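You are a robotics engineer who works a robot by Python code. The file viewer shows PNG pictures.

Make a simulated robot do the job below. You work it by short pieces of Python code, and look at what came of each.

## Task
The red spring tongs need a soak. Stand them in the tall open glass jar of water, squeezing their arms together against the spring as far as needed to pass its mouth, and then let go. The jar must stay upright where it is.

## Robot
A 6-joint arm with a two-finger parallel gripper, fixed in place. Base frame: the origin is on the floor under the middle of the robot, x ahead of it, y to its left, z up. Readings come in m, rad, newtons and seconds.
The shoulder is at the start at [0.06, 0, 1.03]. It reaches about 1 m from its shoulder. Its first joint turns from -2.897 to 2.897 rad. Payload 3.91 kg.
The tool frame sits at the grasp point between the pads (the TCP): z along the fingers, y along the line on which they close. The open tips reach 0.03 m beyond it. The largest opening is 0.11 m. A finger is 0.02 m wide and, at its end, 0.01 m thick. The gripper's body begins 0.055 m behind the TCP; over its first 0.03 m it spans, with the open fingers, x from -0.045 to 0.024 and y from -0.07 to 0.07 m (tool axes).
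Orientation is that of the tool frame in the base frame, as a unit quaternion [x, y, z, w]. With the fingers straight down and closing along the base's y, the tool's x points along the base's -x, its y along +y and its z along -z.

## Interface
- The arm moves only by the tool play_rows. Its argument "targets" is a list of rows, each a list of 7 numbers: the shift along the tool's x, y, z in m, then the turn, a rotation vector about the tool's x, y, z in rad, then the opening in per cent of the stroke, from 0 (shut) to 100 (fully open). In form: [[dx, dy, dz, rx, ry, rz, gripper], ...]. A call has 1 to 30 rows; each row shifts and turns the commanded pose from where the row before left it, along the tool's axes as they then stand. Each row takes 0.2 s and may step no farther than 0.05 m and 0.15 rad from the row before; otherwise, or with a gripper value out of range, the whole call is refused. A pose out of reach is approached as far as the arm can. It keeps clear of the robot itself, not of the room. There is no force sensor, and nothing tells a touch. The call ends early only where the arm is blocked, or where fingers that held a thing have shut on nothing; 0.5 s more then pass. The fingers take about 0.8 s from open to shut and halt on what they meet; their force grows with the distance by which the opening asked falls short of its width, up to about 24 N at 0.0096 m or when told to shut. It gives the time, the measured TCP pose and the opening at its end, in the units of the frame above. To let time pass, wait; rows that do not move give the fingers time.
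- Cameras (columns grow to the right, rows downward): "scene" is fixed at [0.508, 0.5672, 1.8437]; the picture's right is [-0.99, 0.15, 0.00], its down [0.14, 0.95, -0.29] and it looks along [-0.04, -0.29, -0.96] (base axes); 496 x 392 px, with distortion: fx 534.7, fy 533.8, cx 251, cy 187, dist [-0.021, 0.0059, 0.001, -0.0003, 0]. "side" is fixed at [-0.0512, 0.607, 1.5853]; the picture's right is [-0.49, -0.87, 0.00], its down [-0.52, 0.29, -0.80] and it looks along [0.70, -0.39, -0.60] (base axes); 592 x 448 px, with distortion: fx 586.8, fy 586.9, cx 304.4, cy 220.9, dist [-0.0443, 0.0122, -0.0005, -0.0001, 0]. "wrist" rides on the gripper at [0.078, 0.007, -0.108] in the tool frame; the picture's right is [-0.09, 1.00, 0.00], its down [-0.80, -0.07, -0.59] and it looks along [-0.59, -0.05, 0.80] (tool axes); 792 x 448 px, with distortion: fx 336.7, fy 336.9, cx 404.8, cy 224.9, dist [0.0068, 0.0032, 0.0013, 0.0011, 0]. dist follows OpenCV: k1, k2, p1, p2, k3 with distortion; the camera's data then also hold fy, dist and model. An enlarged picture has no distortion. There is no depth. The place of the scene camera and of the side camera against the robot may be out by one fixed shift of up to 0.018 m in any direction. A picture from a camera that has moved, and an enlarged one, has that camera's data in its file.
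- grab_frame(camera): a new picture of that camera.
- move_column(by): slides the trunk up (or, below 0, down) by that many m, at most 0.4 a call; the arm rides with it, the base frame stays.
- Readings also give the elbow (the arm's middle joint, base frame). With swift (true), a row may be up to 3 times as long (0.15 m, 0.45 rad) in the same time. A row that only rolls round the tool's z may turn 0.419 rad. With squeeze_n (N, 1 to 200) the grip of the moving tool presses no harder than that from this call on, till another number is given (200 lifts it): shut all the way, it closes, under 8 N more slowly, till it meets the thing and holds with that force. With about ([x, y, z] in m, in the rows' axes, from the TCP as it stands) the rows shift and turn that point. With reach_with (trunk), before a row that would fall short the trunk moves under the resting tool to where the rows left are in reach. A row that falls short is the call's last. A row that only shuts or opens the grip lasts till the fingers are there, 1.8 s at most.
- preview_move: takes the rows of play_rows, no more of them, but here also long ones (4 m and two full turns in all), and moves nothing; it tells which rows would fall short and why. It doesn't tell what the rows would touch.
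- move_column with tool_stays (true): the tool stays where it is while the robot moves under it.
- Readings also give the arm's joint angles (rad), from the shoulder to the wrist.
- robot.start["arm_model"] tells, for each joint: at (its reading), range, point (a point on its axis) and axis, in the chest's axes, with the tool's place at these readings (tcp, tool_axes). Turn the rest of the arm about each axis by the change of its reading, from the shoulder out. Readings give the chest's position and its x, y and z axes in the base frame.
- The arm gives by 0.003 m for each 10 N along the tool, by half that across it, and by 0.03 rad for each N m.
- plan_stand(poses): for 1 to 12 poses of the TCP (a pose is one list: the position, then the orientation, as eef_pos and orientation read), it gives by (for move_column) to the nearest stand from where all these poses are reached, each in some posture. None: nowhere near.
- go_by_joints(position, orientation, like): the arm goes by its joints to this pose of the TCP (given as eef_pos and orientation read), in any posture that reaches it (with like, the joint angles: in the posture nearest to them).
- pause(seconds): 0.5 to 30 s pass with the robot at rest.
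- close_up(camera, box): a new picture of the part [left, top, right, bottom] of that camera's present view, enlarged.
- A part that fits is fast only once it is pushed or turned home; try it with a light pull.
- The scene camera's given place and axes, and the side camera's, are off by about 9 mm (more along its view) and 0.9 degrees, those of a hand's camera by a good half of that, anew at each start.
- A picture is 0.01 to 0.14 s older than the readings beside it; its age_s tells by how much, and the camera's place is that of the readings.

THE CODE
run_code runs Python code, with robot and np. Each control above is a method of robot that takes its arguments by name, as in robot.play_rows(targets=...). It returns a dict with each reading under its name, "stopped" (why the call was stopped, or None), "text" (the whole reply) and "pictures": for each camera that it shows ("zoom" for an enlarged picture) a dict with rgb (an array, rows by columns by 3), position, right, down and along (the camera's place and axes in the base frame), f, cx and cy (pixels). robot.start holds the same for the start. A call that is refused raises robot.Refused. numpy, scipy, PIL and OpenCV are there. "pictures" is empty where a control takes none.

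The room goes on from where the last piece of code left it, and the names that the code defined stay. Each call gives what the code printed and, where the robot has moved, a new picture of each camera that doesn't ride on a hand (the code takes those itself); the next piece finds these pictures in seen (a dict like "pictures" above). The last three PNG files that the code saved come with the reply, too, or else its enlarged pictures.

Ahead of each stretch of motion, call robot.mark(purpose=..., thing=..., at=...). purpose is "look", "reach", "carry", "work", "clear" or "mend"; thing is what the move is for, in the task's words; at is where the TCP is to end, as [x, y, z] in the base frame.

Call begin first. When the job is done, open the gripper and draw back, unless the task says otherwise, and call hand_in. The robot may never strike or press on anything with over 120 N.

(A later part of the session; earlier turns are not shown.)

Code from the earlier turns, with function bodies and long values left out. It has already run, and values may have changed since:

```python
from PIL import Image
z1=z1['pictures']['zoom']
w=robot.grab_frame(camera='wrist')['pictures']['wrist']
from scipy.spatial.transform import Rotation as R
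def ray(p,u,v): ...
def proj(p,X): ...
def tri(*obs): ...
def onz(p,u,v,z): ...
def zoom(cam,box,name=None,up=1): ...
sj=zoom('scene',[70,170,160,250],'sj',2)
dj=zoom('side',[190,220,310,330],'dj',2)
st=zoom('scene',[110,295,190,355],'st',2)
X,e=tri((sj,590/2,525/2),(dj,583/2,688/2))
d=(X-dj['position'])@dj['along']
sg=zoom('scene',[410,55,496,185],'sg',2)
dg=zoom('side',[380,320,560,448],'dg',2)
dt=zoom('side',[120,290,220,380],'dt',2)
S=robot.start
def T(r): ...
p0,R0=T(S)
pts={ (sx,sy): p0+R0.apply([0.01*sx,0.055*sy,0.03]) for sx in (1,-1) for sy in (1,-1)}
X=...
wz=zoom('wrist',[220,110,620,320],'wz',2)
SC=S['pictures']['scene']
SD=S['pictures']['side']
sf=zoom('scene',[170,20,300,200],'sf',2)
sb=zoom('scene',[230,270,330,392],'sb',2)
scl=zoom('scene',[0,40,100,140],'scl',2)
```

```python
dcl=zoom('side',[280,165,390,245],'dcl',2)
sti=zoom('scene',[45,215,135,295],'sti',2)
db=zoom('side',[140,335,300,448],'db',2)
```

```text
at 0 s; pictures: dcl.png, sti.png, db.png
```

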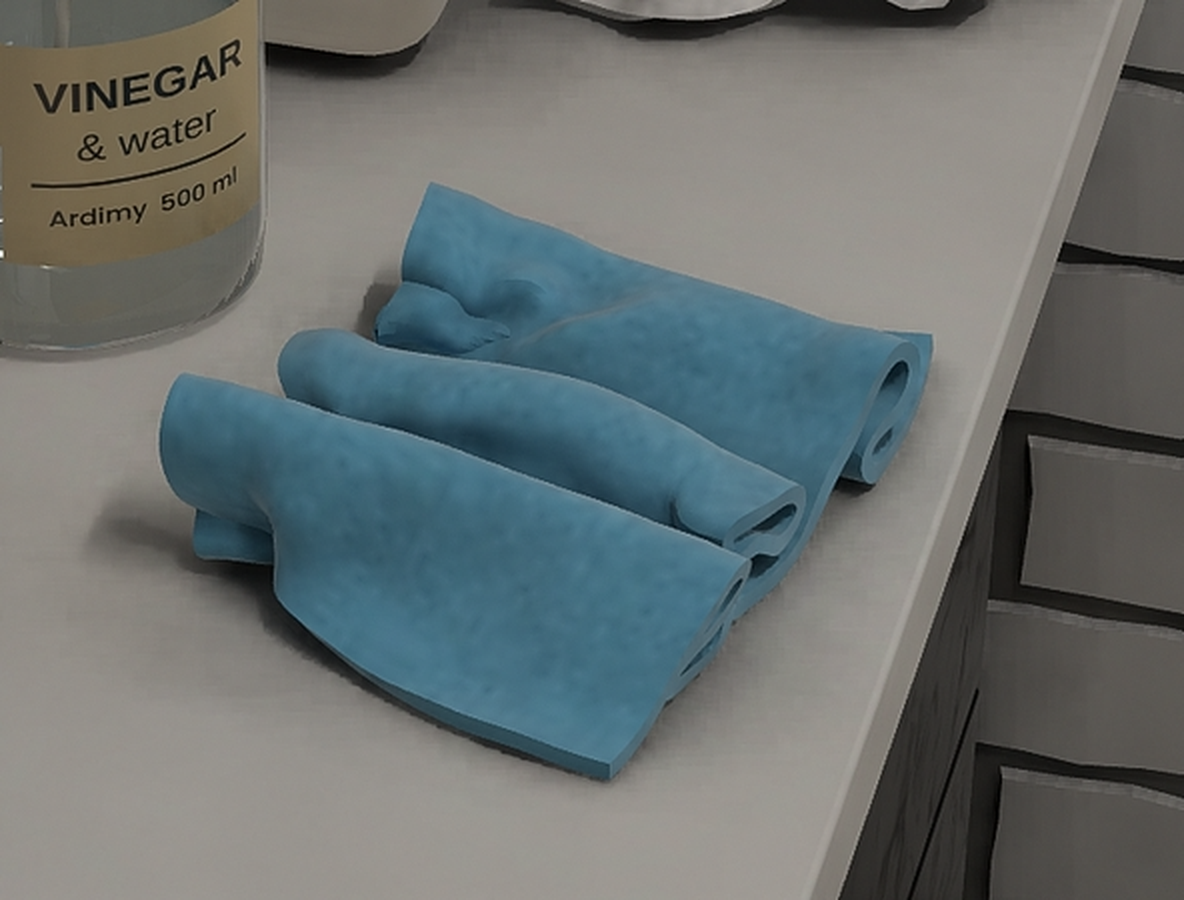

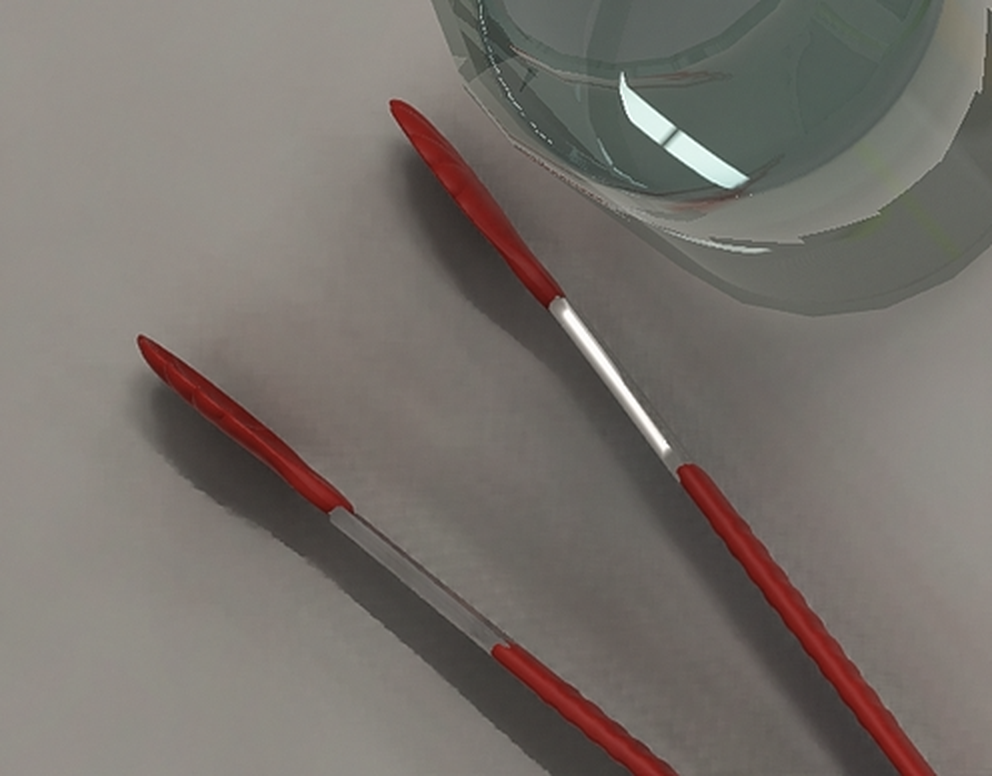

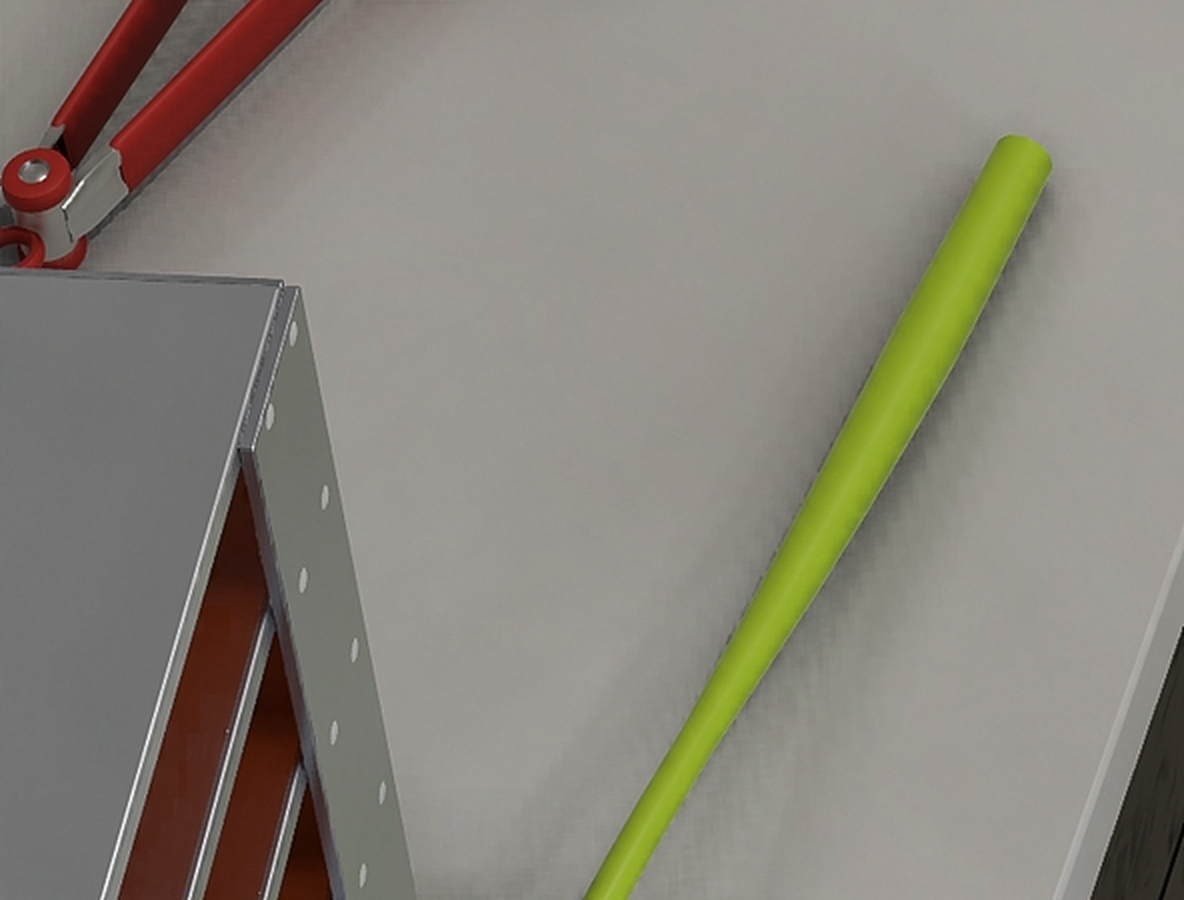

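```python
from scipy.optimize import least_squares
OBS=[] # (cam, pic, u, v, name, sigma px(base), toolR)
def ob(cam,p,u,v,name,s=1.0,up=2,Rt=None):
    OBS.append((cam,p,(u+.5)/up-.5,(v+.5)/up-.5,name,s,Rt))
KNOWN={};ZK={}
for k,X in pts.items(): KNOWN['pad%d%d'%k]=(X,0.001)
ob('side',dg,820,503,'pad1-1',.5);ob('side',dg,727,415,'pad-1-1',.5);ob('side',dg,228,826,'pad11',.5)
ob('scene',sg,480,254,'pad-1-1',.6);ob('scene',sg,592,675,'pad-11',.8)
ob('wrist',wz,257,309,'pad1-1',.5,Rt=R0);ob('wrist',wz,302,446,'pad-1-1',.5,Rt=R0);ob('wrist',wz,1243,241,'pad11',.5,Rt=R0);ob('wrist',wz,1222,385,'pad-11',.7,Rt=R0)
for n,a,b in [('f1',(480,733),(471,47)),('f2',(380,425),(188,121)),('f3',(419,260),(14,78)),('f4',(272,257),(44,204))]:
    ob('scene',sf,*a,n,.5);ob('wrist',wz,*b,n,.5,Rt=R0);ZK[n]=(0,0.001)
ob('scene',st,579,481,'pivot',.4);ob('side',dt,333,636,'pivot',.4)
ob('scene',st,659,548,'ring',.4);ob('side',dt,300,747,'ring',.5)
ob('scene',sti,140,338,'tipF',.5);ob('side',dj,224,352,'tipF',.8)
ob('scene',sti,498,648,'gF',.5);ob('side',dt,723,38,'gF',.5)
ob('scene',sti,685,468,'gN',.5);ob('side',dt,941,106,'gN',.5)
ob('scene',st,468,432,'hF',.5);ob('side',dt,363,577,'hF',.5)
ob('scene',st,549,355,'hN',.5);ob('side',dt,440,601,'hN',.5)
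ob('scene',scl,607,549,'cl1',.4);ob('side',dcl,610,763,'cl1',.4)
ob('scene',scl,229,122,'cl2',.4);ob('side',dcl,933,334,'cl2',.4)
ob('scene',sb,525,205,'box',.6);ob('side',db,283,282,'box',.6)
ob('scene',sb,664,251,'box2',.6);ob('side',db,255,450,'box2',.6)
ob('scene',z1,398,98,'brush',.7,up=1);ob('side',db,1027,152,'brush',.8);ob('wrist',wz,796,721,'brush',.7,Rt=R0)
ob('scene',sj,403,335,'mouth',.8);ob('side',dj,543,148,'mouth',.8)
ob('scene',sb,523,155,'neck',1);ob('wrist',wz,1216,466,'neck',1,Rt=R0)
F0={'scene':534.7,'side':586.8,'wrist':336.7}
def corr(cam,p,c,Rt=None):
    q=dict(p)
    if cam=='wrist':
        dp=Rt.apply(c[12:15]);dR=R.from_rotvec(Rt.apply(c[15:18]))
    else:
        i=0 if cam=='scene' else 6
        dp=c[i:i+3]+c[18:21];dR=R.from_rotvec(c[i+3:i+6])
    q['position']=p['position']+dp
    for k in('right','down','along'):q[k]=dR.apply(np.array(p[k]))
    return q
def solve(verbose=True):
    global C,P,COV
    names=sorted({o[4] for o in OBS})
    X0=[]
    for n in names:
        if n in KNOWN:X0.append(KNOWN[n][0])
        else:X0.append(tri(*[(o[1],o[2],o[3]) for o in OBS if o[4]==n])[0])
    sig=np.array([.006]*3+[.01]*3+[.006]*3+[.01]*3+[.003]*3+[.006]*3+[.008]*3)
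    def res(x):
        c=x[:21];X=dict(zip(names,x[21:].reshape(-1,3)));r=[]
        for cam,p,u,v,n,s,Rt in OBS:
            r+=list((proj(corr(cam,p,c,Rt),X[n])[0]-[u,v])*F0[cam]/p['f']/s)
        r+=list(c/sig)
        for n in names:
            if n in KNOWN:r+=list((X[n]-KNOWN[n][0])/KNOWN[n][1])
            if n in ZK:r.append((X[n][2]-ZK[n][0])/ZK[n][1])
        return np.array(r)
    s=least_squares(res,np.r_[np.zeros(21),np.ravel(X0)],x_scale=0.01,loss='soft_l1',f_scale=2)
    C=s.x[:21];P=dict(zip(names,s.x[21:].reshape(-1,3)))
    COV=np.linalg.inv(s.jac.T@s.jac);sd=np.sqrt(np.diag(COV))
    if verbose:
        print('cost',s.cost);print(C.reshape(-1,3).round(4))
        for i,n in enumerate(names):print(n,P[n].round(4),sd[21+3*i:24+3*i].round(4),[ (o[0][:2],np.round(np.linalg.norm(s.fun[2*j:2*j+2]),1).item()) for j,o in enumerate(OBS) if o[4]==n])
solve()
```

```text
cost 7.5039979131450085
[[-0.0033 -0.003  -0.0096]
 [ 0.0114  0.0022 -0.0009]
 [ 0.0003  0.0025  0.0053]
 [-0.0021 -0.0069 -0.0045]
 [ 0.0003 -0.0003  0.0021]
 [ 0.0029  0.0005 -0.0051]
 [-0.0053 -0.0008 -0.0049]]
box [0.4374 0.5134 1.0075] [0.0025 0.0021 0.0028] [('sc', 0.2), ('si', 0.2)]
box2 [0.4066 0.5289 1.0077] [0.0023 0.0021 0.0027] [('sc', 0.2), ('si', 0.1)]
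brush [0.5728 0.3094 0.7899] [0.0034 0.0025 0.0033] [('sc', 1.1), ('si', 0.6), ('wr', 0.4)]
cl1 [0.8163 0.0365 0.7859] [0.005  0.0044 0.0058] [('sc', 0.2), ('si', 0.2)]
cl2 [ 0.915  -0.1115  0.7872] [0.0061 0.0059 0.007 ] [('sc', 0.1), ('si', 0.2)]
f1 [ 0.4833  0.0373 -0.    ] [0.0055 0.0056 0.001 ] [('sc', 0.1), ('wr', 0.1)]
f2 [ 0.5305 -0.2494  0.    ] [0.006  0.0065 0.001 ] [('sc', 0.2), ('wr', 0.2)]
f3 [ 0.4761 -0.4004  0.    ] [0.0061 0.007  0.001 ] [('sc', 0.1), ('wr', 0.1)]
f4 [ 0.6036 -0.4225 -0.    ] [0.0065 0.0073 0.001 ] [('sc', 0.2), ('wr', 0.3)]
gF [0.7808 0.4086 0.8049] [0.0047 0.0033 0.005 ] [('sc', 0.1), ('si', 0.1)]
gN [0.7417 0.3788 0.8053] [0.0044 0.0031 0.0048] [('sc', 0.0), ('si', 0.0)]
hF [0.681  0.5108 0.8051] [0.0041 0.0031 0.0047] [('sc', 0.3), ('si', 0.3)]
hN [0.6676 0.5012 0.8066] [0.004  0.003  0.0046] [('sc', 0.1), ('si', 0.1)]
mouth [0.7062 0.3039 0.9513] [0.0042 0.003  0.0043] [('sc', 0.3), ('si', 0.3)]
neck [0.4208 0.4864 0.8078] [0.0029 0.0025 0.0039] [('sc', 0.4), ('wr', 0.3)]
pad-1-1 [0.182  0.2594 1.1101] [0.0007 0.0007 0.0008] [('si', 0.2), ('sc', 0.5), ('wr', 0.2)]
pad-11 [0.1822 0.3709 1.1102] [0.0007 0.0007 0.0008] [('sc', 0.3), ('wr', 0.3)]
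pad1-1 [0.1625 0.2597 1.1107] [0.0007 0.0007 0.0009] [('si', 0.5), ('wr', 0.1)]
pad11 [0.1634 0.3709 1.1101] [0.0007 0.0007 0.0008] [('si', 0.4), ('wr', 0.2)]
pivot [0.6642 0.5203 0.8119] [0.004  0.003  0.0045] [('sc', 0.0), ('si', 0.0)]
ring [0.6555 0.5311 0.7983] [0.0039 0.0031 0.0047] [('sc', 0.1), ('si', 0.2)]
tipF [0.8478 0.3363 0.8029] [0.0052 0.0037 0.0059] [('sc', 0.2), ('si', 0.4)]
at 0 s; pictures: none, as the robot has not moved
```

```python
def cc(cam,p,Rt=None): return corr(cam,p,C,Rt)
tipN=onz(cc('scene',sti),393/2,102/2,0.80); tipF=onz(cc('scene',sti),140/2,338/2,0.80)
piv=P['pivot'].copy()
print(tipN,tipF,np.linalg.norm(tipN-tipF),np.linalg.norm((tipN-piv)[:2]),np.linalg.norm((tipF-piv)[:2]))
d=(P['gF']+P['gN'])/2-piv;d[2]=0;d/=np.linalg.norm(d);print('az',np.degrees(np.arctan2(d[1],d[0])))
print('box side',onz(cc('scene',sb),285/2,770/2,1.007),onz(cc('scene',sb),990/2,414/2,1.007),'ledge',onz(cc('scene',sb),428/2,226/2,.95),onz(cc('scene',sb),190/2,770/2,.95))
AM=S['arm_model'];q0=np.array(AM['at']);PT=np.array(AM['point']);AX=np.array(AM['axis']);RNG=np.array(AM['range'])
def fk(q,ch=np.array(S['chest position'])):
    Rc=np.eye(3);t=np.zeros(3);js=[]
    for i in range(7):
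        js.append(Rc@PT[i]+t+ch)
        if i==2:continue
        Ri=R.from_rotvec(AX[i]/np.linalg.norm(AX[i])*(q[i]-q0[i])).as_matrix()
        t=t+Rc@(PT[i]-Ri@PT[i]);Rc=Rc@Ri
    return Rc@np.array(AM['tcp'])+t+ch,R.from_matrix(Rc@np.array(AM['tool_axes']).T),np.array(js)
IDX=[0,1,3,4,5,6]
def ik(p,Rt,qs,ch=np.array(S['chest position'])):
    def f(x):
        q=np.zeros(7);q[IDX]=x;a,b,_=fk(q,ch)
        return np.r_[a-p,0.2*(b*Rt.inv()).as_rotvec()]
    s=least_squares(f,np.clip(np.array(qs)[IDX],RNG[IDX,0]+1e-4,RNG[IDX,1]-1e-4),bounds=(RNG[IDX,0],RNG[IDX,1]))
    q=np.zeros(7);q[IDX]=s.x;return q,np.linalg.norm(s.fun)
ez=np.array([0,0,1.])
def graspR(d,a,lean=0):
    z=-ez*np.cos(a)+d*np.sin(a);x=-d*np.cos(a)-ez*np.sin(a);y=np.cross(z,x)
    return R.from_rotvec(d*lean)*R.from_matrix(np.c_[x,y,z])
for a in(-15,0,10,20,30):
  for lean in (0,5,10):
    ar=np.radians(a);Rg=graspR(d,ar,np.radians(lean))
    c=piv+d*0.072;c[2]=0.798
    p=c-Rg.apply([0,0,1])*0.018/np.cos(ar)
    q,e=ik(p,Rg,[-.6,1.1,0,.8,0,1.2,1.4])
    print(a,lean,Rg.apply([0,0,1]).round(2),p.round(3),q.round(2),round(e,4),robot.plan_stand(poses=[list(p)+list(Rg.as_quat())])['text'][:120])
```

```text
[0.79566254 0.29472264 0.8       ] [0.84869042 0.33548855 0.8       ] 0.06688659277256803 0.26111188406237484 0.2611560227360585
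az -52.53646759690335
box side [0.5124958  0.62973474 1.007     ] [0.33753794 0.57733215 1.007     ] ledge [0.45821737 0.51161668 0.95      ] [0.53626813 0.63084161 0.95      ]
-15 0 [-0.16  0.21 -0.97] [0.711 0.459 0.816] [-0.63  1.55  0.    0.03  0.26  1.54  1.54] 0.0069 by: None
-15 5 [-0.09  0.26 -0.96] [0.71  0.458 0.816] [-0.63  1.5   0.    0.15  0.27  1.42  1.5 ] 0.0 by: None
-15 10 [-0.02  0.31 -0.95] [0.708 0.457 0.816] [-0.63  1.43  0.    0.32  0.28  1.24  1.45] 0.0 by: None
0 0 [ 0.  0. -1.] [0.708 0.463 0.816] [-0.7   1.57  0.    0.03 -0.    1.53  1.62] 0.0038 by: None
0 5 [ 0.07  0.05 -1.  ] [0.707 0.462 0.816] [-0.7   1.48  0.    0.22 -0.01  1.35  1.62] 0.0 by: None
0 10 [ 0.14  0.11 -0.98] [0.706 0.461 0.816] [-0.7   1.41  0.    0.4  -0.01  1.16  1.63] 0.0 by: None
10 0 [ 0.11 -0.14 -0.98] [0.706 0.466 0.816] [-0.75  1.59  0.    0.03 -0.18  1.53  1.67] 0.0034 by: None
10 5 [ 0.17 -0.09 -0.98] [0.705 0.465 0.816] [-0.75  1.5   0.    0.24 -0.19  1.34  1.71] 0.0 by: None
10 10 [ 0.24 -0.03 -0.97] [0.704 0.464 0.816] [-0.75  1.42  0.    0.42 -0.21  1.15  1.76] 0.0 by: None
20 0 [ 0.21 -0.27 -0.94] [0.704 0.468 0.816] [-0.79  1.61  0.    0.03 -0.35  1.53  1.73] 0.0045 by: None
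20 5 [ 0.27 -0.22 -0.94] [0.703 0.467 0.816] [-0.8   1.53  0.    0.23 -0.37  1.37  1.8 ] 0.0 by: None
20 10 [ 0.34 -0.17 -0.93] [0.702 0.466 0.816] [-0.8   1.45  0.    0.41 -0.4   1.19  1.88] 0.0 by: None
30 0 [ 0.3  -0.4  -0.87] [0.702 0.471 0.816] [-0.83  1.64  0.    0.03 -0.52  1.54  1.78] 0.0069 by: None
30 5 [ 0.36 -0.35 -0.86] [0.7   0.47  0.816] [-0.84  1.58  0.    0.17 -0.54  1.43  1.87] 0.0 by: None
30 10 [ 0.42 -0.31 -0.85] [0.699 0.47  0.816] [-0.84  1.5   0.    0.37 -0.58  1.26  1.98] 0.0 by: None
at 0 s; pictures: scene, side
```

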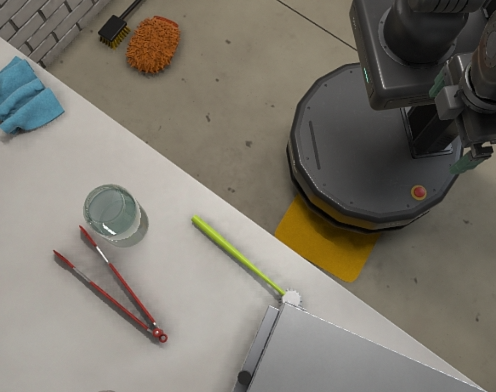

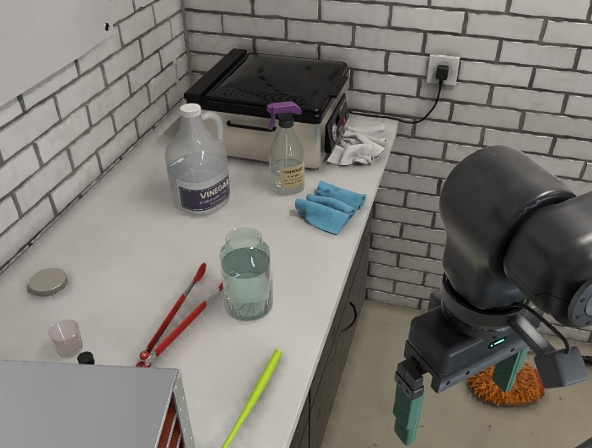

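```python
def rel(pa,Ra,pb,Rb,g): return list(Ra.inv().apply(pb-pa))+list((Ra.inv()*Rb).as_rotvec())+[g]
def gpose(s0,a,lean,h=0.018):
    ar=np.radians(a);Rg=graspR(d,ar,np.radians(lean))
    c=piv+d*s0;c[2]=0.798
    return c-Rg.apply([0,0,1])*h/np.cos(ar),Rg
for s0,a,lean in [(0.072,0,0),(0.072,0,5),(0.072,0,10),(0.072,0,15),(0.072,0,20),(0.12,0,0),(0.072,20,10),(0.072,20,15)]:
    p,Rg=gpose(s0,a,lean)
    r=robot.preview_move(targets=[rel(p0,R0,p+ez*.25,Rg,100),rel(p+ez*.25,Rg,p,Rg,100)])
    print(s0,a,lean,r['text'],robot.plan_stand(poses=[list(p)+list(Rg.as_quat())])['text'],'\n')
```

```text
0.072 0 0 would fall short: row 1, 2 (row 1: joint 3 at its end (1 is at the shoulder); short by 0.048 m and 0.07 rad; no clear posture reaches the last pose from here; it does with the tool turned by [0.524, -0.07, 0.0] rad about the base axes; with reach_with the robot looks for a place from which the rows are in reach) by: None 

0.072 0 5 would fall short: row 1, 2 (row 1: joint 3 at its end (1 is at the shoulder); short by 0.025 m and 0.035 rad; another posture of the arm reaches the last pose; with reach_with the robot looks for a place from which the rows are in reach) by: None 

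0.072 0 10 every row is in reach by: None 

0.072 0 15 every row is in reach by: 0.0 

0.072 0 20 every row is in reach by: 0.0 

0.12 0 0 would fall short: row 1, 2 (row 1: joint 3 at its end (1 is at the shoulder); short by 0.05 m and 0.07 rad; no clear posture reaches the last pose from here; it does with the tool turned by [0.314, -0.419, 0.0] rad about the base axes; with reach_with the robot looks for a place from which the rows are in reach) by: None 

0.072 20 10 every row is in reach by: None 

0.072 20 15 every row is in reach by: 0.0
at 0 s; pictures: scene, side
```

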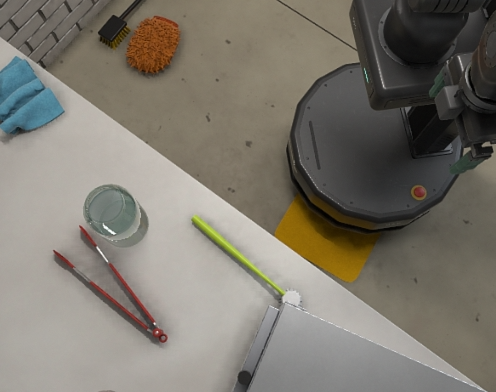

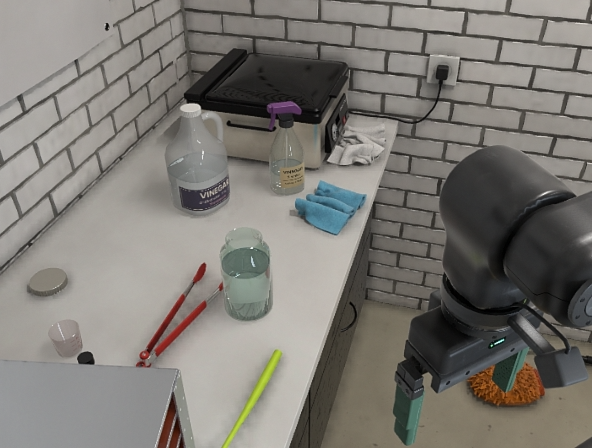

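```python
from scipy.spatial.transform import Slerp
from math import comb
def bez(Ps,t):
    n=len(Ps)-1;return sum(comb(n,i)*(1-t)**(n-i)*t**i*np.array(Pi) for i,Pi in enumerate(Ps))
def sm(t): t=np.clip(t,0,1);return t*t*(3-2*t)
def sample(fn,vmax=0.04,wmax=0.12,nmin=3,ramp=3):
    ts=np.linspace(0,1,401);ps=[fn(t) for t in ts]
    ds=[max(np.linalg.norm(b[0]-a[0])/vmax,(a[1].inv()*b[1]).magnitude()/wmax)+1e-9 for a,b in zip(ps,ps[1:])]
    L=np.r_[0,np.cumsum(ds)];n=nmin
    while True:
        wv=np.array([min(1,(i+1)/(ramp+1),(n-i)/(ramp+1)) for i in range(n)])
        if wv.sum()>=L[-1]:break
        n+=1
    return [fn(np.interp(u,L,ts)) for u in np.cumsum(wv)/wv.sum()*L[-1]]
def torows(start,poses):
    rows=[];a=start
    for b in poses: rows.append([float(x) for x in rel(a[0],a[1],b[0],b[1],b[2])]);a=b
    return rows
def boxpts(x,y,z,n=5): return np.array([[a,b,c] for a in np.linspace(*x,n) for b in np.linspace(*y,n) for c in np.linspace(*z,n)])
def handpts(g):
    o=g/100*0.055
    return np.r_[boxpts((-.045,.03),(-.07,.07),(-.13,-.055),7),boxpts((-.01,.01),(o,o+.01),(-.055,.03)),boxpts((-.01,.01),(-o-.01,-o),(-.055,.03)),boxpts((.06,.11),(-.02,.035),(-.14,-.09))]
def djar(X):
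    X=np.atleast_2d(X);m=P['mouth'];r=np.linalg.norm(X[:,:2]-m[:2],axis=1)
    a=np.hypot(np.maximum(r-.048,0),np.maximum(X[:,2]-(m[2]-.02),0));b=np.hypot(np.maximum(r-.034,0),np.maximum(X[:,2]-m[2],0))
    return np.minimum(a,b)
bu=np.array([0.075,0.116]);bu/=np.linalg.norm(bu);bv=np.array([-bu[1],bu[0]])
def dbox(X):
    X=np.atleast_2d(X);e=X[:,:2]-P['box'][:2]
    return np.sqrt(np.maximum(-.01-e@bu,0)**2+np.maximum(-.025-e@bv,0)**2+np.maximum(X[:,2]-1.01,0)**2)
def check(poses,q,extra=None):
    for p,Rt,g in poses:
        q,e=ik(p,Rt,q);js=fk(q)[2];H=p+Rt.apply(handpts(g))
        ax=R.from_rotvec(AX[0]*(q[0]-q0[0])).apply(AX[1])
        fe=js[3]+(js[4]-js[3])/np.linalg.norm(js[4]-js[3])*0.0
        wr=js[5];fa=np.r_[np.linspace(js[4],wr,8),np.linspace(js[4],wr-ax*((wr-js[4])@ax),8),np.linspace(wr,p+Rt.apply([0,0,-.14]),3)]
        s='' if extra is None else ' tongs-jar %.3f tip %s'%(djar(p+Rt.apply(extra)).min(),(p+Rt.apply(extra[-1])).round(3))
        print(p.round(3),int(g),q[IDX].round(2),'e%.3f'%e,'hand jar %.3f box %.3f low %.3f'%(djar(H).min(),dbox(H).min(),H[:,2].min()),'arm jar %.3f box %.3f'%(djar(fa).min()-.06,dbox(fa).min()-.06),s)
    return q
pg,Rg=gpose(0.072,0,9,h=0.023)
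zt=Rg.apply([0,0,1]);pre=pg-zt*0.07
CMD=(p0,R0,100)
sl=Slerp([0,1],R.concatenate([R0,Rg]))
fn=lambda t:(bez([p0,[.42,.37,1.16],pre-zt*.22,pre],t),sl(sm(t/.85)),100-45*sm((t-.2)/.6))
poses=sample(fn,0.045);rows=torows(CMD,poses)
check(poses,S['joint angles']);print(len(rows),robot.preview_move(targets=rows)['text'])
```

```text
[0.183 0.318 1.141] 100 [-1.39  0.09  1.67 -0.    1.38  1.39] e0.000 hand jar 0.500 box 0.253 low 1.111 arm jar 0.530 box 0.339 
[0.205 0.322 1.142] 100 [-1.34  0.12  1.64 -0.    1.38  1.34] e0.000 hand jar 0.481 box 0.240 low 1.112 arm jar 0.513 box 0.328 
[0.237 0.33  1.144] 100 [-1.25  0.17  1.59 -0.    1.38  1.28] e0.000 hand jar 0.452 box 0.219 low 1.113 arm jar 0.489 box 0.313 
[0.28  0.339 1.144] 100 [-1.16  0.23  1.51 -0.    1.38  1.23] e0.000 hand jar 0.415 box 0.191 low 1.113 arm jar 0.456 box 0.294 
[0.322 0.349 1.142] 99 [-1.08  0.3   1.43 -0.    1.38  1.21] e0.000 hand jar 0.378 box 0.164 low 1.111 arm jar 0.425 box 0.274 
[0.365 0.36  1.139] 98 [-1.01  0.38  1.35 -0.    1.38  1.22] e0.000 hand jar 0.340 box 0.138 low 1.107 arm jar 0.394 box 0.255 
[0.407 0.37  1.133] 94 [-0.95  0.45  1.26  0.    1.37  1.25] e0.000 hand jar 0.303 box 0.117 low 1.100 arm jar 0.363 box 0.237 
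[0.449 0.38  1.125] 89 [-0.89  0.53  1.17  0.    1.37  1.29] e0.000 hand jar 0.267 box 0.103 low 1.091 arm jar 0.333 box 0.221 
[0.49  0.391 1.113] 82 [-0.85  0.62  1.08  0.    1.36  1.36] e0.000 hand jar 0.232 box 0.107 low 1.079 arm jar 0.304 box 0.208 
[0.53  0.401 1.098] 74 [-0.81  0.7   0.98 -0.    1.35  1.43] e0.000 hand jar 0.198 box 0.123 low 1.063 arm jar 0.274 box 0.198 
[0.568 0.411 1.079] 67 [-0.78  0.79  0.88 -0.    1.35  1.5 ] e0.000 hand jar 0.165 box 0.136 low 1.044 arm jar 0.243 box 0.190 
[0.604 0.421 1.055] 60 [-0.76  0.89  0.77 -0.01  1.34  1.57] e0.000 hand jar 0.133 box 0.140 low 1.020 arm jar 0.212 box 0.183 
[0.635 0.431 1.026] 56 [-0.74  0.98  0.68 -0.01  1.33  1.61] e0.000 hand jar 0.104 box 0.124 low 0.990 arm jar 0.180 box 0.177 
[0.661 0.439 0.992] 55 [-0.72  1.08  0.59 -0.01  1.32  1.64] e0.000 hand jar 0.081 box 0.111 low 0.956 arm jar 0.146 box 0.161 
[0.681 0.446 0.953] 55 [-0.71  1.17  0.51 -0.01  1.31  1.63] e0.000 hand jar 0.068 box 0.105 low 0.917 arm jar 0.113 box 0.135 
[0.691 0.451 0.922] 55 [-0.71  1.23  0.47 -0.01  1.28  1.63] e0.000 hand jar 0.048 box 0.106 low 0.886 arm jar 0.090 box 0.115 
[0.695 0.453 0.901] 55 [-0.71  1.27  0.45 -0.01  1.27  1.62] e0.000 hand jar 0.035 box 0.108 low 0.865 arm jar 0.077 box 0.103 
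[0.696 0.454 0.89 ] 55 [-0.71  1.29  0.44 -0.01  1.25  1.62] e0.000 hand jar 0.033 box 0.108 low 0.854 arm jar 0.071 box 0.097 
18 every row is in reach
at 0 s; pictures: scene, side
```

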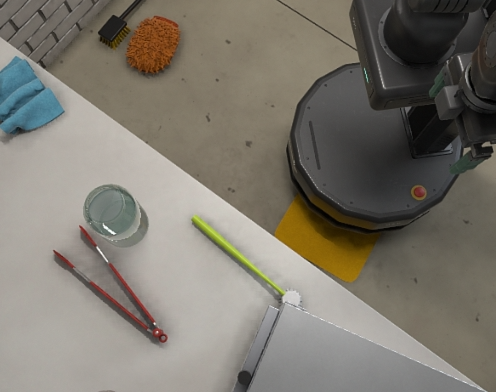

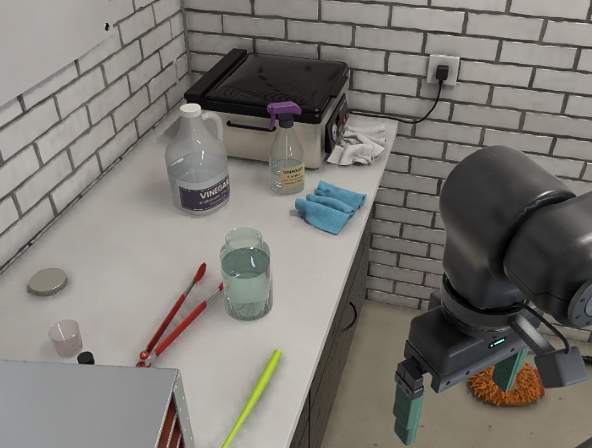

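```python
def upR(phi):
    z=np.array([np.cos(np.radians(phi)),np.sin(np.radians(phi)),0]);return R.from_matrix(np.c_[ez,np.cross(z,ez),z])
tipT=np.array([-0.19,0,0.023]);tg=np.linspace([0.095,0,.023],tipT,15)
def carry(pa,Ra,phi,g=0):
    Rf=upR(phi);sl=Slerp([0,1],R.concatenate([Ra,Rf]))
    ta=pa+Ra.apply(tipT);tf=P['mouth']+ez*0.04
    def fn(t):
        Rt=sl(sm((t-.05)/.95));tp=bez([ta,ta+[-.01,-.008,.15],tf+[.06,.01,.02],tf],t)
        return tp-Rt.apply(tipT),Rt,g
    return sample(fn,0.035,0.10)
qg,_=ik(pg,Rg,[-.7,1.4,0,.4,0,1.2,1.6])
for phi in (80,):
    ps=carry(pg-zt*.04,Rg,phi);q=check(ps,qg,tg)
    pf,Rf,_=ps[-1];check([(pf-ez*h,Rf,0) for h in(.05,.1,.15,.2)],q,tg)
    print(robot.plan_stand(poses=[list(pf)+list(Rf.as_quat()),list(pf-.2*ez)+list(Rf.as_quat())])['text'])
    print(robot.preview_move(targets=torows(CMD,[poses[9],poses[-1],(pg,Rg,55)]+ps[1::2]+[(pf,Rf,0),(pf-.2*ez,Rf,0),(pf-.2*ez+Rf.apply([0.03,0,-.12]),Rf,0)]))['text'])
```

```text
[0.7   0.457 0.869] 0 [-0.71  1.33  0.42 -0.01  1.24  1.62] e0.000 hand jar 0.033 box 0.108 low 0.838 arm jar 0.060 box 0.087  tongs-jar 0.043 tip [0.818 0.308 0.846]
[0.698 0.456 0.886] 0 [-0.71  1.3   0.43 -0.01  1.26  1.62] e0.000 hand jar 0.033 box 0.108 low 0.855 arm jar 0.069 box 0.095  tongs-jar 0.042 tip [0.816 0.307 0.863]
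[0.697 0.456 0.911] 0 [-0.7   1.27  0.43  0.01  1.28  1.62] e0.000 hand jar 0.040 box 0.110 low 0.880 arm jar 0.083 box 0.111  tongs-jar 0.040 tip [0.814 0.307 0.885]
[0.696 0.455 0.945] 0 [-0.69  1.22  0.42  0.07  1.32  1.63] e0.000 hand jar 0.056 box 0.119 low 0.913 arm jar 0.103 box 0.137  tongs-jar 0.037 tip [0.81  0.306 0.908]
[0.698 0.455 0.979] 0 [-0.66  1.18  0.4   0.15  1.34  1.63] e0.000 hand jar 0.074 box 0.142 low 0.947 arm jar 0.123 box 0.166  tongs-jar 0.036 tip [0.806 0.306 0.926]
[0.7   0.453 1.009] 0 [-0.64  1.14  0.39  0.24  1.36  1.64] e0.000 hand jar 0.092 box 0.171 low 0.976 arm jar 0.142 box 0.194  tongs-jar 0.039 tip [0.802 0.306 0.94 ]
[0.703 0.449 1.035] 0 [-0.61  1.11  0.39  0.32  1.36  1.65] e0.000 hand jar 0.109 box 0.195 low 1.002 arm jar 0.158 box 0.219  tongs-jar 0.044 tip [0.798 0.306 0.95 ]
[0.706 0.444 1.059] 0 [-0.58  1.08  0.38  0.41  1.37  1.66] e0.000 hand jar 0.124 box 0.210 low 1.026 arm jar 0.173 box 0.242  tongs-jar 0.048 tip [0.794 0.306 0.959]
[0.709 0.437 1.08 ] 0 [-0.54  1.06  0.39  0.5   1.36  1.66] e0.000 hand jar 0.137 box 0.227 low 1.048 arm jar 0.186 box 0.264  tongs-jar 0.050 tip [0.79  0.306 0.966]
[0.712 0.429 1.1  ] 0 [-0.51  1.03  0.4   0.59  1.35  1.67] e0.000 hand jar 0.149 box 0.239 low 1.068 arm jar 0.197 box 0.285  tongs-jar 0.050 tip [0.786 0.307 0.972]
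[0.715 0.42  1.118] 0 [-0.47  1.01  0.42  0.68  1.34  1.67] e0.000 hand jar 0.160 box 0.252 low 1.087 arm jar 0.207 box 0.305  tongs-jar 0.049 tip [0.781 0.307 0.978]
[0.719 0.409 1.134] 0 [-0.44  0.98  0.45  0.77  1.32  1.66] e0.000 hand jar 0.169 box 0.266 low 1.104 arm jar 0.214 box 0.324  tongs-jar 0.048 tip [0.777 0.307 0.982]
[0.722 0.397 1.148] 0 [-0.4   0.96  0.48  0.87  1.31  1.66] e0.000 hand jar 0.178 box 0.281 low 1.120 arm jar 0.218 box 0.341  tongs-jar 0.048 tip [0.773 0.307 0.986]
[0.724 0.384 1.16 ] 0 [-0.36  0.94  0.51  0.96  1.29  1.64] e0.000 hand jar 0.184 box 0.296 low 1.134 arm jar 0.220 box 0.354  tongs-jar 0.047 tip [0.768 0.308 0.99 ]
[0.726 0.37  1.17 ] 0 [-0.32  0.92  0.55  1.06  1.28  1.62] e0.000 hand jar 0.190 box 0.309 low 1.141 arm jar 0.221 box 0.365  tongs-jar 0.047 tip [0.762 0.308 0.992]
[0.727 0.356 1.178] 0 [-0.29  0.9   0.6   1.16  1.26  1.59] e0.000 hand jar 0.194 box 0.320 low 1.145 arm jar 0.220 box 0.374  tongs-jar 0.047 tip [0.757 0.308 0.995]
[0.727 0.34  1.184] 0 [-0.25  0.89  0.65  1.26  1.26  1.56] e0.000 hand jar 0.197 box 0.326 low 1.147 arm jar 0.219 box 0.382  tongs-jar 0.046 tip [0.751 0.308 0.996]
[0.726 0.324 1.187] 0 [-0.21  0.87  0.71  1.37  1.25  1.52] e0.000 hand jar 0.198 box 0.331 low 1.147 arm jar 0.216 box 0.388  tongs-jar 0.046 tip [0.743 0.308 0.997]
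[0.723 0.307 1.188] 0 [-0.17  0.86  0.78  1.47  1.26  1.48] e0.000 hand jar 0.198 box 0.334 low 1.146 arm jar 0.212 box 0.392  tongs-jar 0.046 tip [0.734 0.307 0.997]
[0.718 0.294 1.187] 0 [-0.15  0.84  0.84  1.55  1.26  1.44] e0.000 hand jar 0.196 box 0.335 low 1.143 arm jar 0.208 box 0.393  tongs-jar 0.045 tip [0.725 0.306 0.996]
[0.71  0.284 1.184] 0 [-0.13  0.83  0.9   1.61  1.27  1.4 ] e0.000 hand jar 0.192 box 0.333 low 1.139 arm jar 0.205 box 0.392  tongs-jar 0.042 tip [0.714 0.305 0.994]
[0.702 0.281 1.181] 0 [-0.12  0.82  0.94  1.63  1.28  1.37] e0.000 hand jar 0.190 box 0.330 low 1.136 arm jar 0.204 box 0.388  tongs-jar 0.040 tip [0.706 0.304 0.991]
[0.702 0.281 1.131] 0 [-0.12  0.88  0.98  1.66  1.29  1.27] e0.000 hand jar 0.142 box 0.314 low 1.086 arm jar 0.161 box 0.372  tongs-jar 0.000 tip [0.706 0.304 0.941]
[0.702 0.281 1.081] 0 [-0.12  0.95  1.    1.68  1.3   1.17] e0.000 hand jar 0.096 box 0.306 low 1.036 arm jar 0.123 box 0.360  tongs-jar 0.000 tip [0.706 0.304 0.891]
[0.702 0.281 1.031] 0 [-0.12  1.03  1.01  1.7   1.31  1.08] e0.000 hand jar 0.056 box 0.303 low 0.986 arm jar 0.092 box 0.355  tongs-jar 0.000 tip [0.706 0.304 0.841]
[0.702 0.281 0.981] 0 [-0.11  1.11  1.01  1.72  1.33  1.01] e0.000 hand jar 0.020 box 0.303 low 0.936 arm jar 0.065 box 0.354  tongs-jar 0.000 tip [0.706 0.304 0.791]
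by: 0.0
every row is in reach
at 0 s; pictures: scene, side
```

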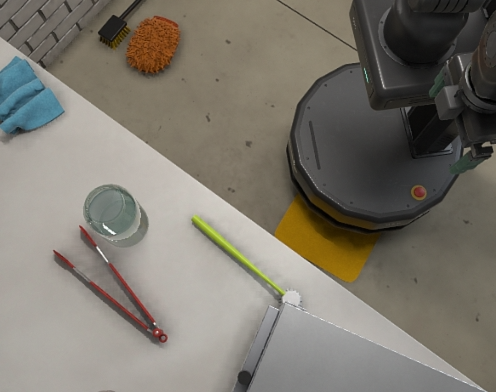

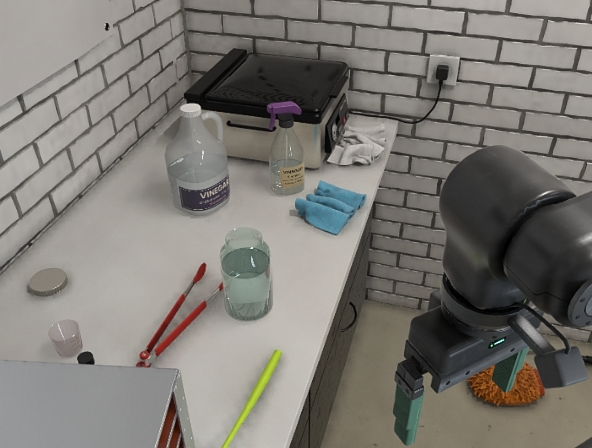

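```python
def play(poses,**kw):
    global CMD,LAST
    r=robot.play_rows(targets=torows(CMD,poses),**kw);LAST=r
    CMD=poses[-1];p,Rm=T(r)
    print(r['text']);print('stopped',r['stopped'],'err',(p-CMD[0]).round(4),(Rm*CMD[1].inv()).as_rotvec().round(4))
    return r
robot.mark(purpose='reach',thing='red spring tongs',at=[float(x) for x in pg])
r1=play(poses);p1,R1=T(r1)
w1=robot.grab_frame(camera='wrist')['pictures']['wrist'];Image.fromarray(w1['rgb']).save('w1.png')
wz1=zoom('wrist',[250,90,570,310],'wz1',2)
u,v=proj(cc('side',SD),p1)[0]
dg1=zoom('side',[int(u-55),int(v-30),int(u+55),int(v+65)],'dg1',2)
```

```text
time_s: 4.8
eef_pos: [0.6963, 0.4516, 0.8898]
orientation: [0.441, 0.894, 0.07, 0.036]
opening: 0.0613
joint angles: [-0.703, 1.278, 0.0, 0.464, -0.009, 1.241, 1.623]
elbow: [0.3655, 0.2562, 1.2021]
joints allow a turn about the tool's z of: [1.396, -4.538]
trunk travel left (down, up): [-0.445, 0.095]
chest position: [0.0016, 0.002, 1.0295]
chest axes: [[1.0, 0.0, -0.0016], [0.0, 1.0, -0.0017], [0.0016, 0.0017, 1.0]]
stopped None err [-0.0001 -0.0027 -0.0001] [-0.0018 -0.002   0.0002]
at 5 s; pictures: scene, side, w1.png, wz1.png, dg1.png
```

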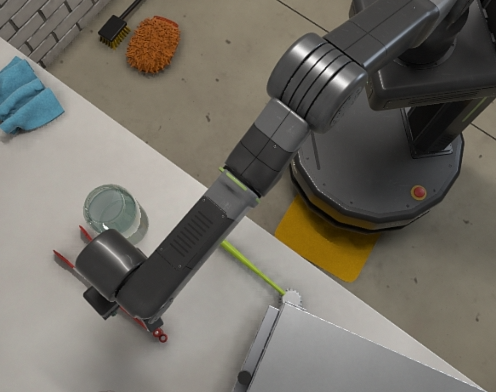

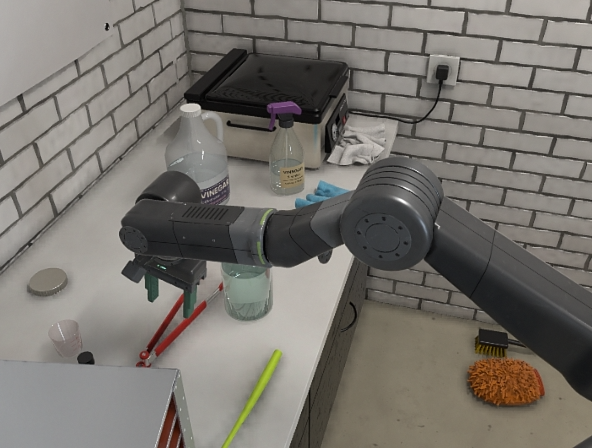

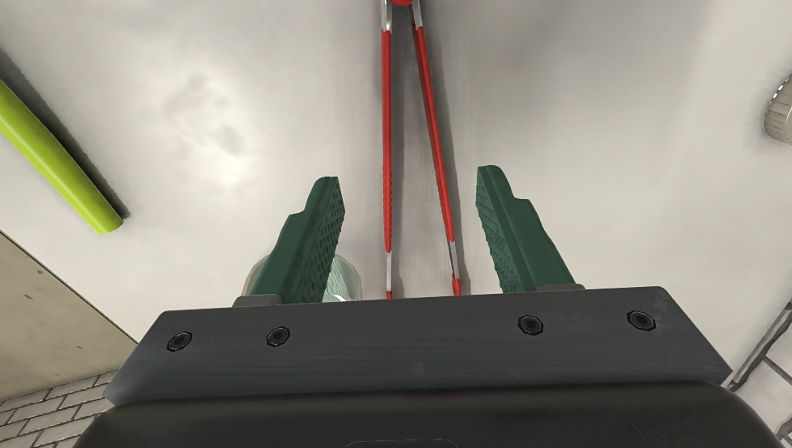

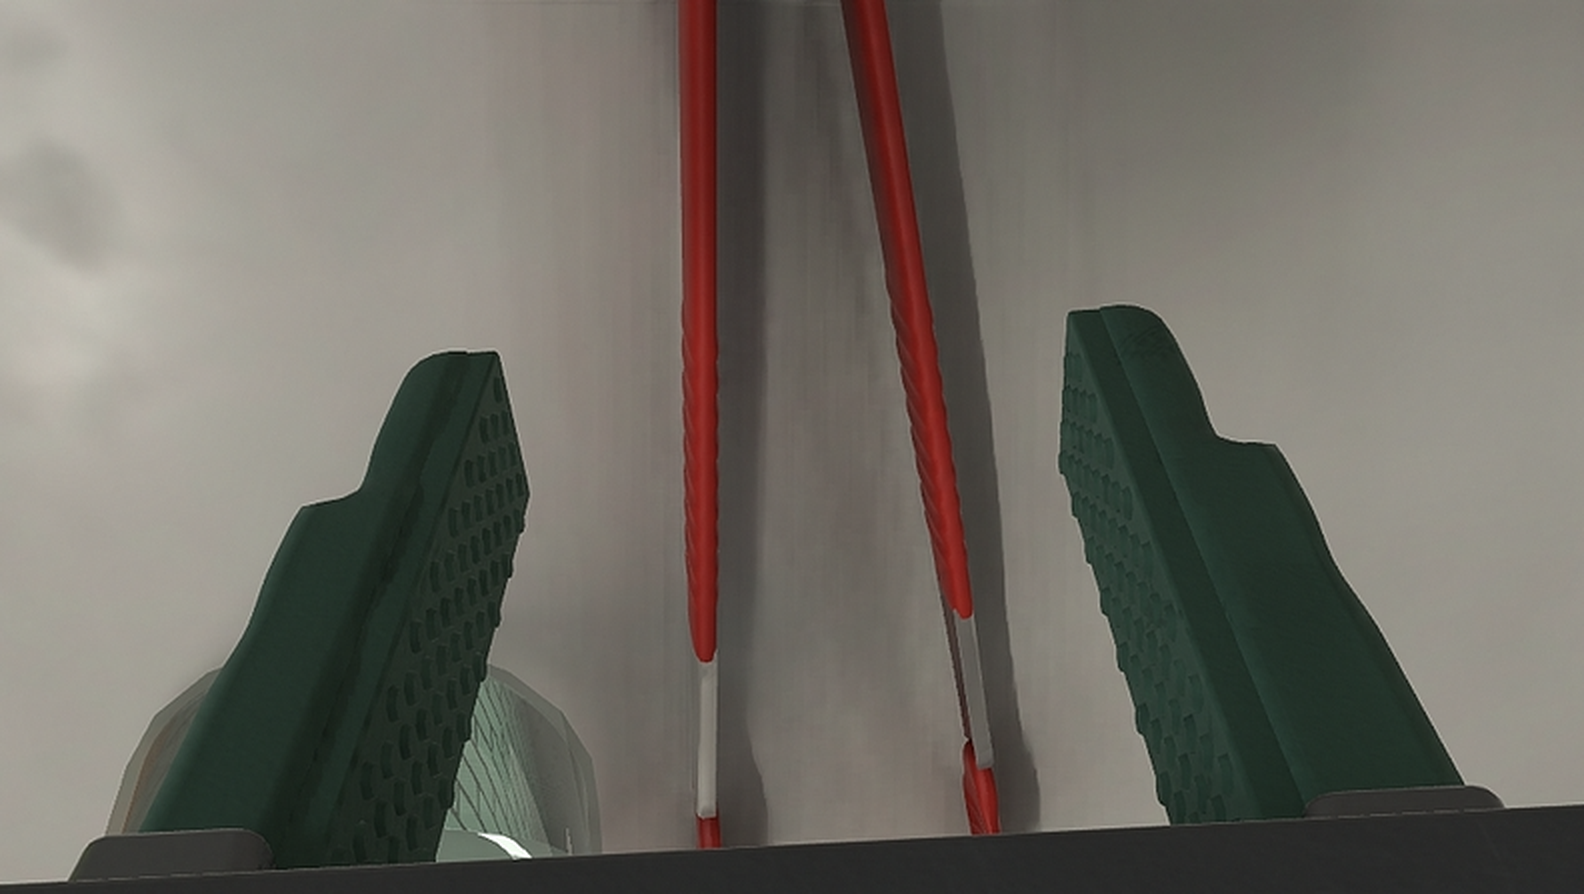

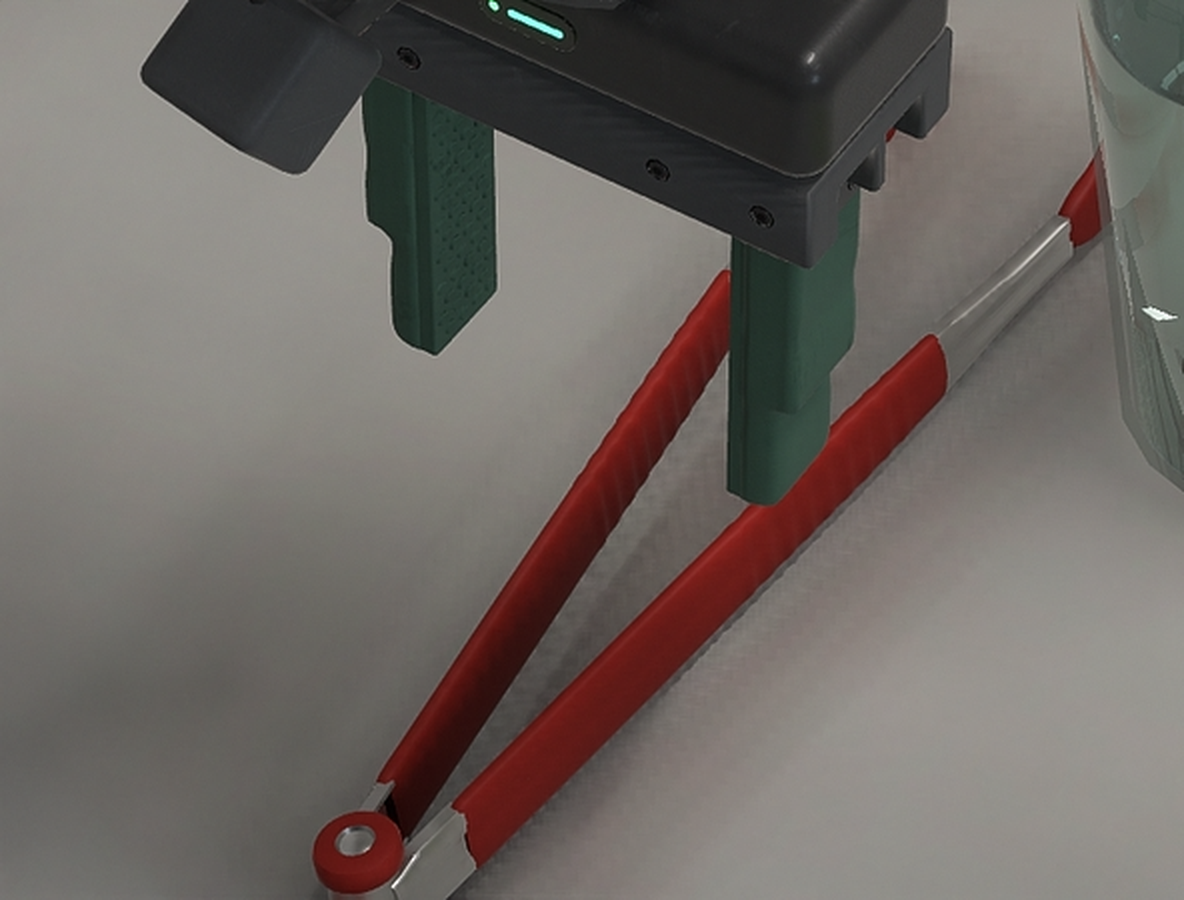

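```python
o=r1['opening']/2+0.0005
for sx in(1,-1):
    for sy in(1,-1):KNOWN['b%d%d'%(sx,sy)]=(p1+R1.apply([.01*sx,o*sy,.03]),.001)
ob('side',dg1,437,354,'b11',.4);ob('side',dg1,497,291,'b-11',.4);ob('side',dg1,728,491,'b1-1',.4)
ob('wrist',wz1,498,352,'b1-1',.5,Rt=R1);ob('wrist',wz1,529,493,'b-1-1',.7,Rt=R1);ob('wrist',wz1,1069,312,'b11',.5,Rt=R1);ob('wrist',wz1,1060,458,'b-11',1,Rt=R1)
ob('wrist',wz1,706,658,'gN',.7,Rt=R1);ob('wrist',wz1,965,615,'gF',.7,Rt=R1)
ob('wrist',w1,386.5,31,'hN',1,up=1,Rt=R1);ob('wrist',w1,419,27,'hF',1,up=1,Rt=R1)
ob('wrist',w1,109,227,'brush',2,up=1,Rt=R1)
solve()
dh=zoom('side',[125,335,175,375],'dh',2)
print({k:dh[k] for k in('f','cx','cy')})
q=cc('side',dh)
for z in np.arange(0,0.036,.004): print(round(z,3),proj(q,P['pivot']-ez*z)[0]*2)
```

```text
cost 9.068489597813567
[[-0.0033 -0.0024 -0.0104]
 [ 0.0121  0.0036  0.0018]
 [ 0.0004  0.0018  0.0056]
 [-0.0018 -0.0054 -0.0015]
 [ 0.0001 -0.0003  0.0021]
 [ 0.0018  0.0014 -0.007 ]
 [-0.0053 -0.001  -0.0052]]
b-1-1 [0.6811 0.4277 0.8551] [0.0005 0.0006 0.0009] [('wr', 0.2)]
b-11 [0.7305 0.4655 0.8649] [0.0007 0.0005 0.0008] [('si', 0.1), ('wr', 0.2)]
b1-1 [0.6695 0.443  0.8553] [0.0005 0.0005 0.0008] [('si', 0.3), ('wr', 0.2)]
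b11 [0.7188 0.4808 0.8654] [0.0007 0.0005 0.0008] [('si', 0.4), ('wr', 0.1)]
box [0.4363 0.5142 1.0073] [0.0012 0.0008 0.0018] [('sc', 0.2), ('si', 0.1)]
box2 [0.4055 0.5297 1.0075] [0.0012 0.0009 0.0019] [('sc', 0.1), ('si', 0.1)]
brush [0.5718 0.311  0.7899] [0.0009 0.0011 0.0016] [('sc', 1.2), ('si', 0.5), ('wr', 0.5), ('wr', 0.0)]
cl1 [0.8158 0.0392 0.7853] [0.0022 0.0024 0.004 ] [('sc', 0.2), ('si', 0.2)]
cl2 [ 0.9148 -0.1083  0.7865] [0.0031 0.0037 0.0052] [('sc', 0.1), ('si', 0.2)]
f1 [ 0.4824  0.0394 -0.    ] [0.0037 0.0041 0.001 ] [('sc', 0.0), ('wr', 0.0)]
f2 [ 0.5301 -0.2468  0.    ] [0.0042 0.0047 0.001 ] [('sc', 0.2), ('wr', 0.2)]
f3 [ 0.476  -0.3977 -0.    ] [0.0044 0.0053 0.001 ] [('sc', 0.1), ('wr', 0.1)]
f4 [ 0.6035 -0.4195 -0.    ] [0.0046 0.0053 0.001 ] [('sc', 0.2), ('wr', 0.3)]
gF [0.7793 0.4106 0.8043] [0.0014 0.001  0.002 ] [('sc', 0.1), ('si', 0.2), ('wr', 0.1)]
gN [0.7409 0.3808 0.8042] [0.0011 0.001  0.0018] [('sc', 0.4), ('si', 0.2), ('wr', 0.2)]
hF [0.6792 0.5125 0.8049] [0.0009 0.0006 0.0019] [('sc', 0.4), ('si', 0.3), ('wr', 0.1)]
hN [0.6661 0.5026 0.8061] [0.0008 0.0006 0.0018] [('sc', 0.4), ('si', 0.2), ('wr', 0.3)]
mouth [0.7054 0.3058 0.9507] [0.002  0.0015 0.003 ] [('sc', 0.3), ('si', 0.3)]
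neck [0.4197 0.4873 0.8083] [0.0018 0.0016 0.0034] [('sc', 0.5), ('wr', 0.4)]
pad-1-1 [0.1821 0.2596 1.11  ] [0.0006 0.0005 0.0007] [('si', 0.2), ('sc', 0.4), ('wr', 0.2)]
pad-11 [0.1821 0.3711 1.1103] [0.0006 0.0006 0.0008] [('sc', 0.3), ('wr', 0.4)]
pad1-1 [0.1626 0.2599 1.1106] [0.0006 0.0006 0.0008] [('si', 0.5), ('wr', 0.1)]
pad11 [0.1632 0.3711 1.1102] [0.0006 0.0005 0.0007] [('si', 0.4), ('wr', 0.2)]
pivot [0.6627 0.5219 0.8114] [0.0013 0.0008 0.002 ] [('sc', 0.0), ('si', 0.0)]
ring [0.654  0.5327 0.7978] [0.0013 0.0008 0.0022] [('sc', 0.1), ('si', 0.1)]
tipF [0.8466 0.3386 0.8022] [0.0021 0.0014 0.0037] [('sc', 0.2), ('si', 0.4)]
{'f': 6490.2, 'cx': 2013.3, 'cy': -1267.1}
0.0 [455.75177318 419.49159394]
0.004 [464.26282291 454.29078768]
0.008 [472.73364639 488.92550806]
0.012 [481.16452814 523.39691838]
0.016 [489.55574999 557.70617099]
0.02 [497.90759114 591.85440741]
0.024 [506.22032816 625.84275849]
0.028 [514.49423505 659.6723445 ]
0.032 [522.72958324 693.34427528]
at 5 s; pictures: dh.png
```

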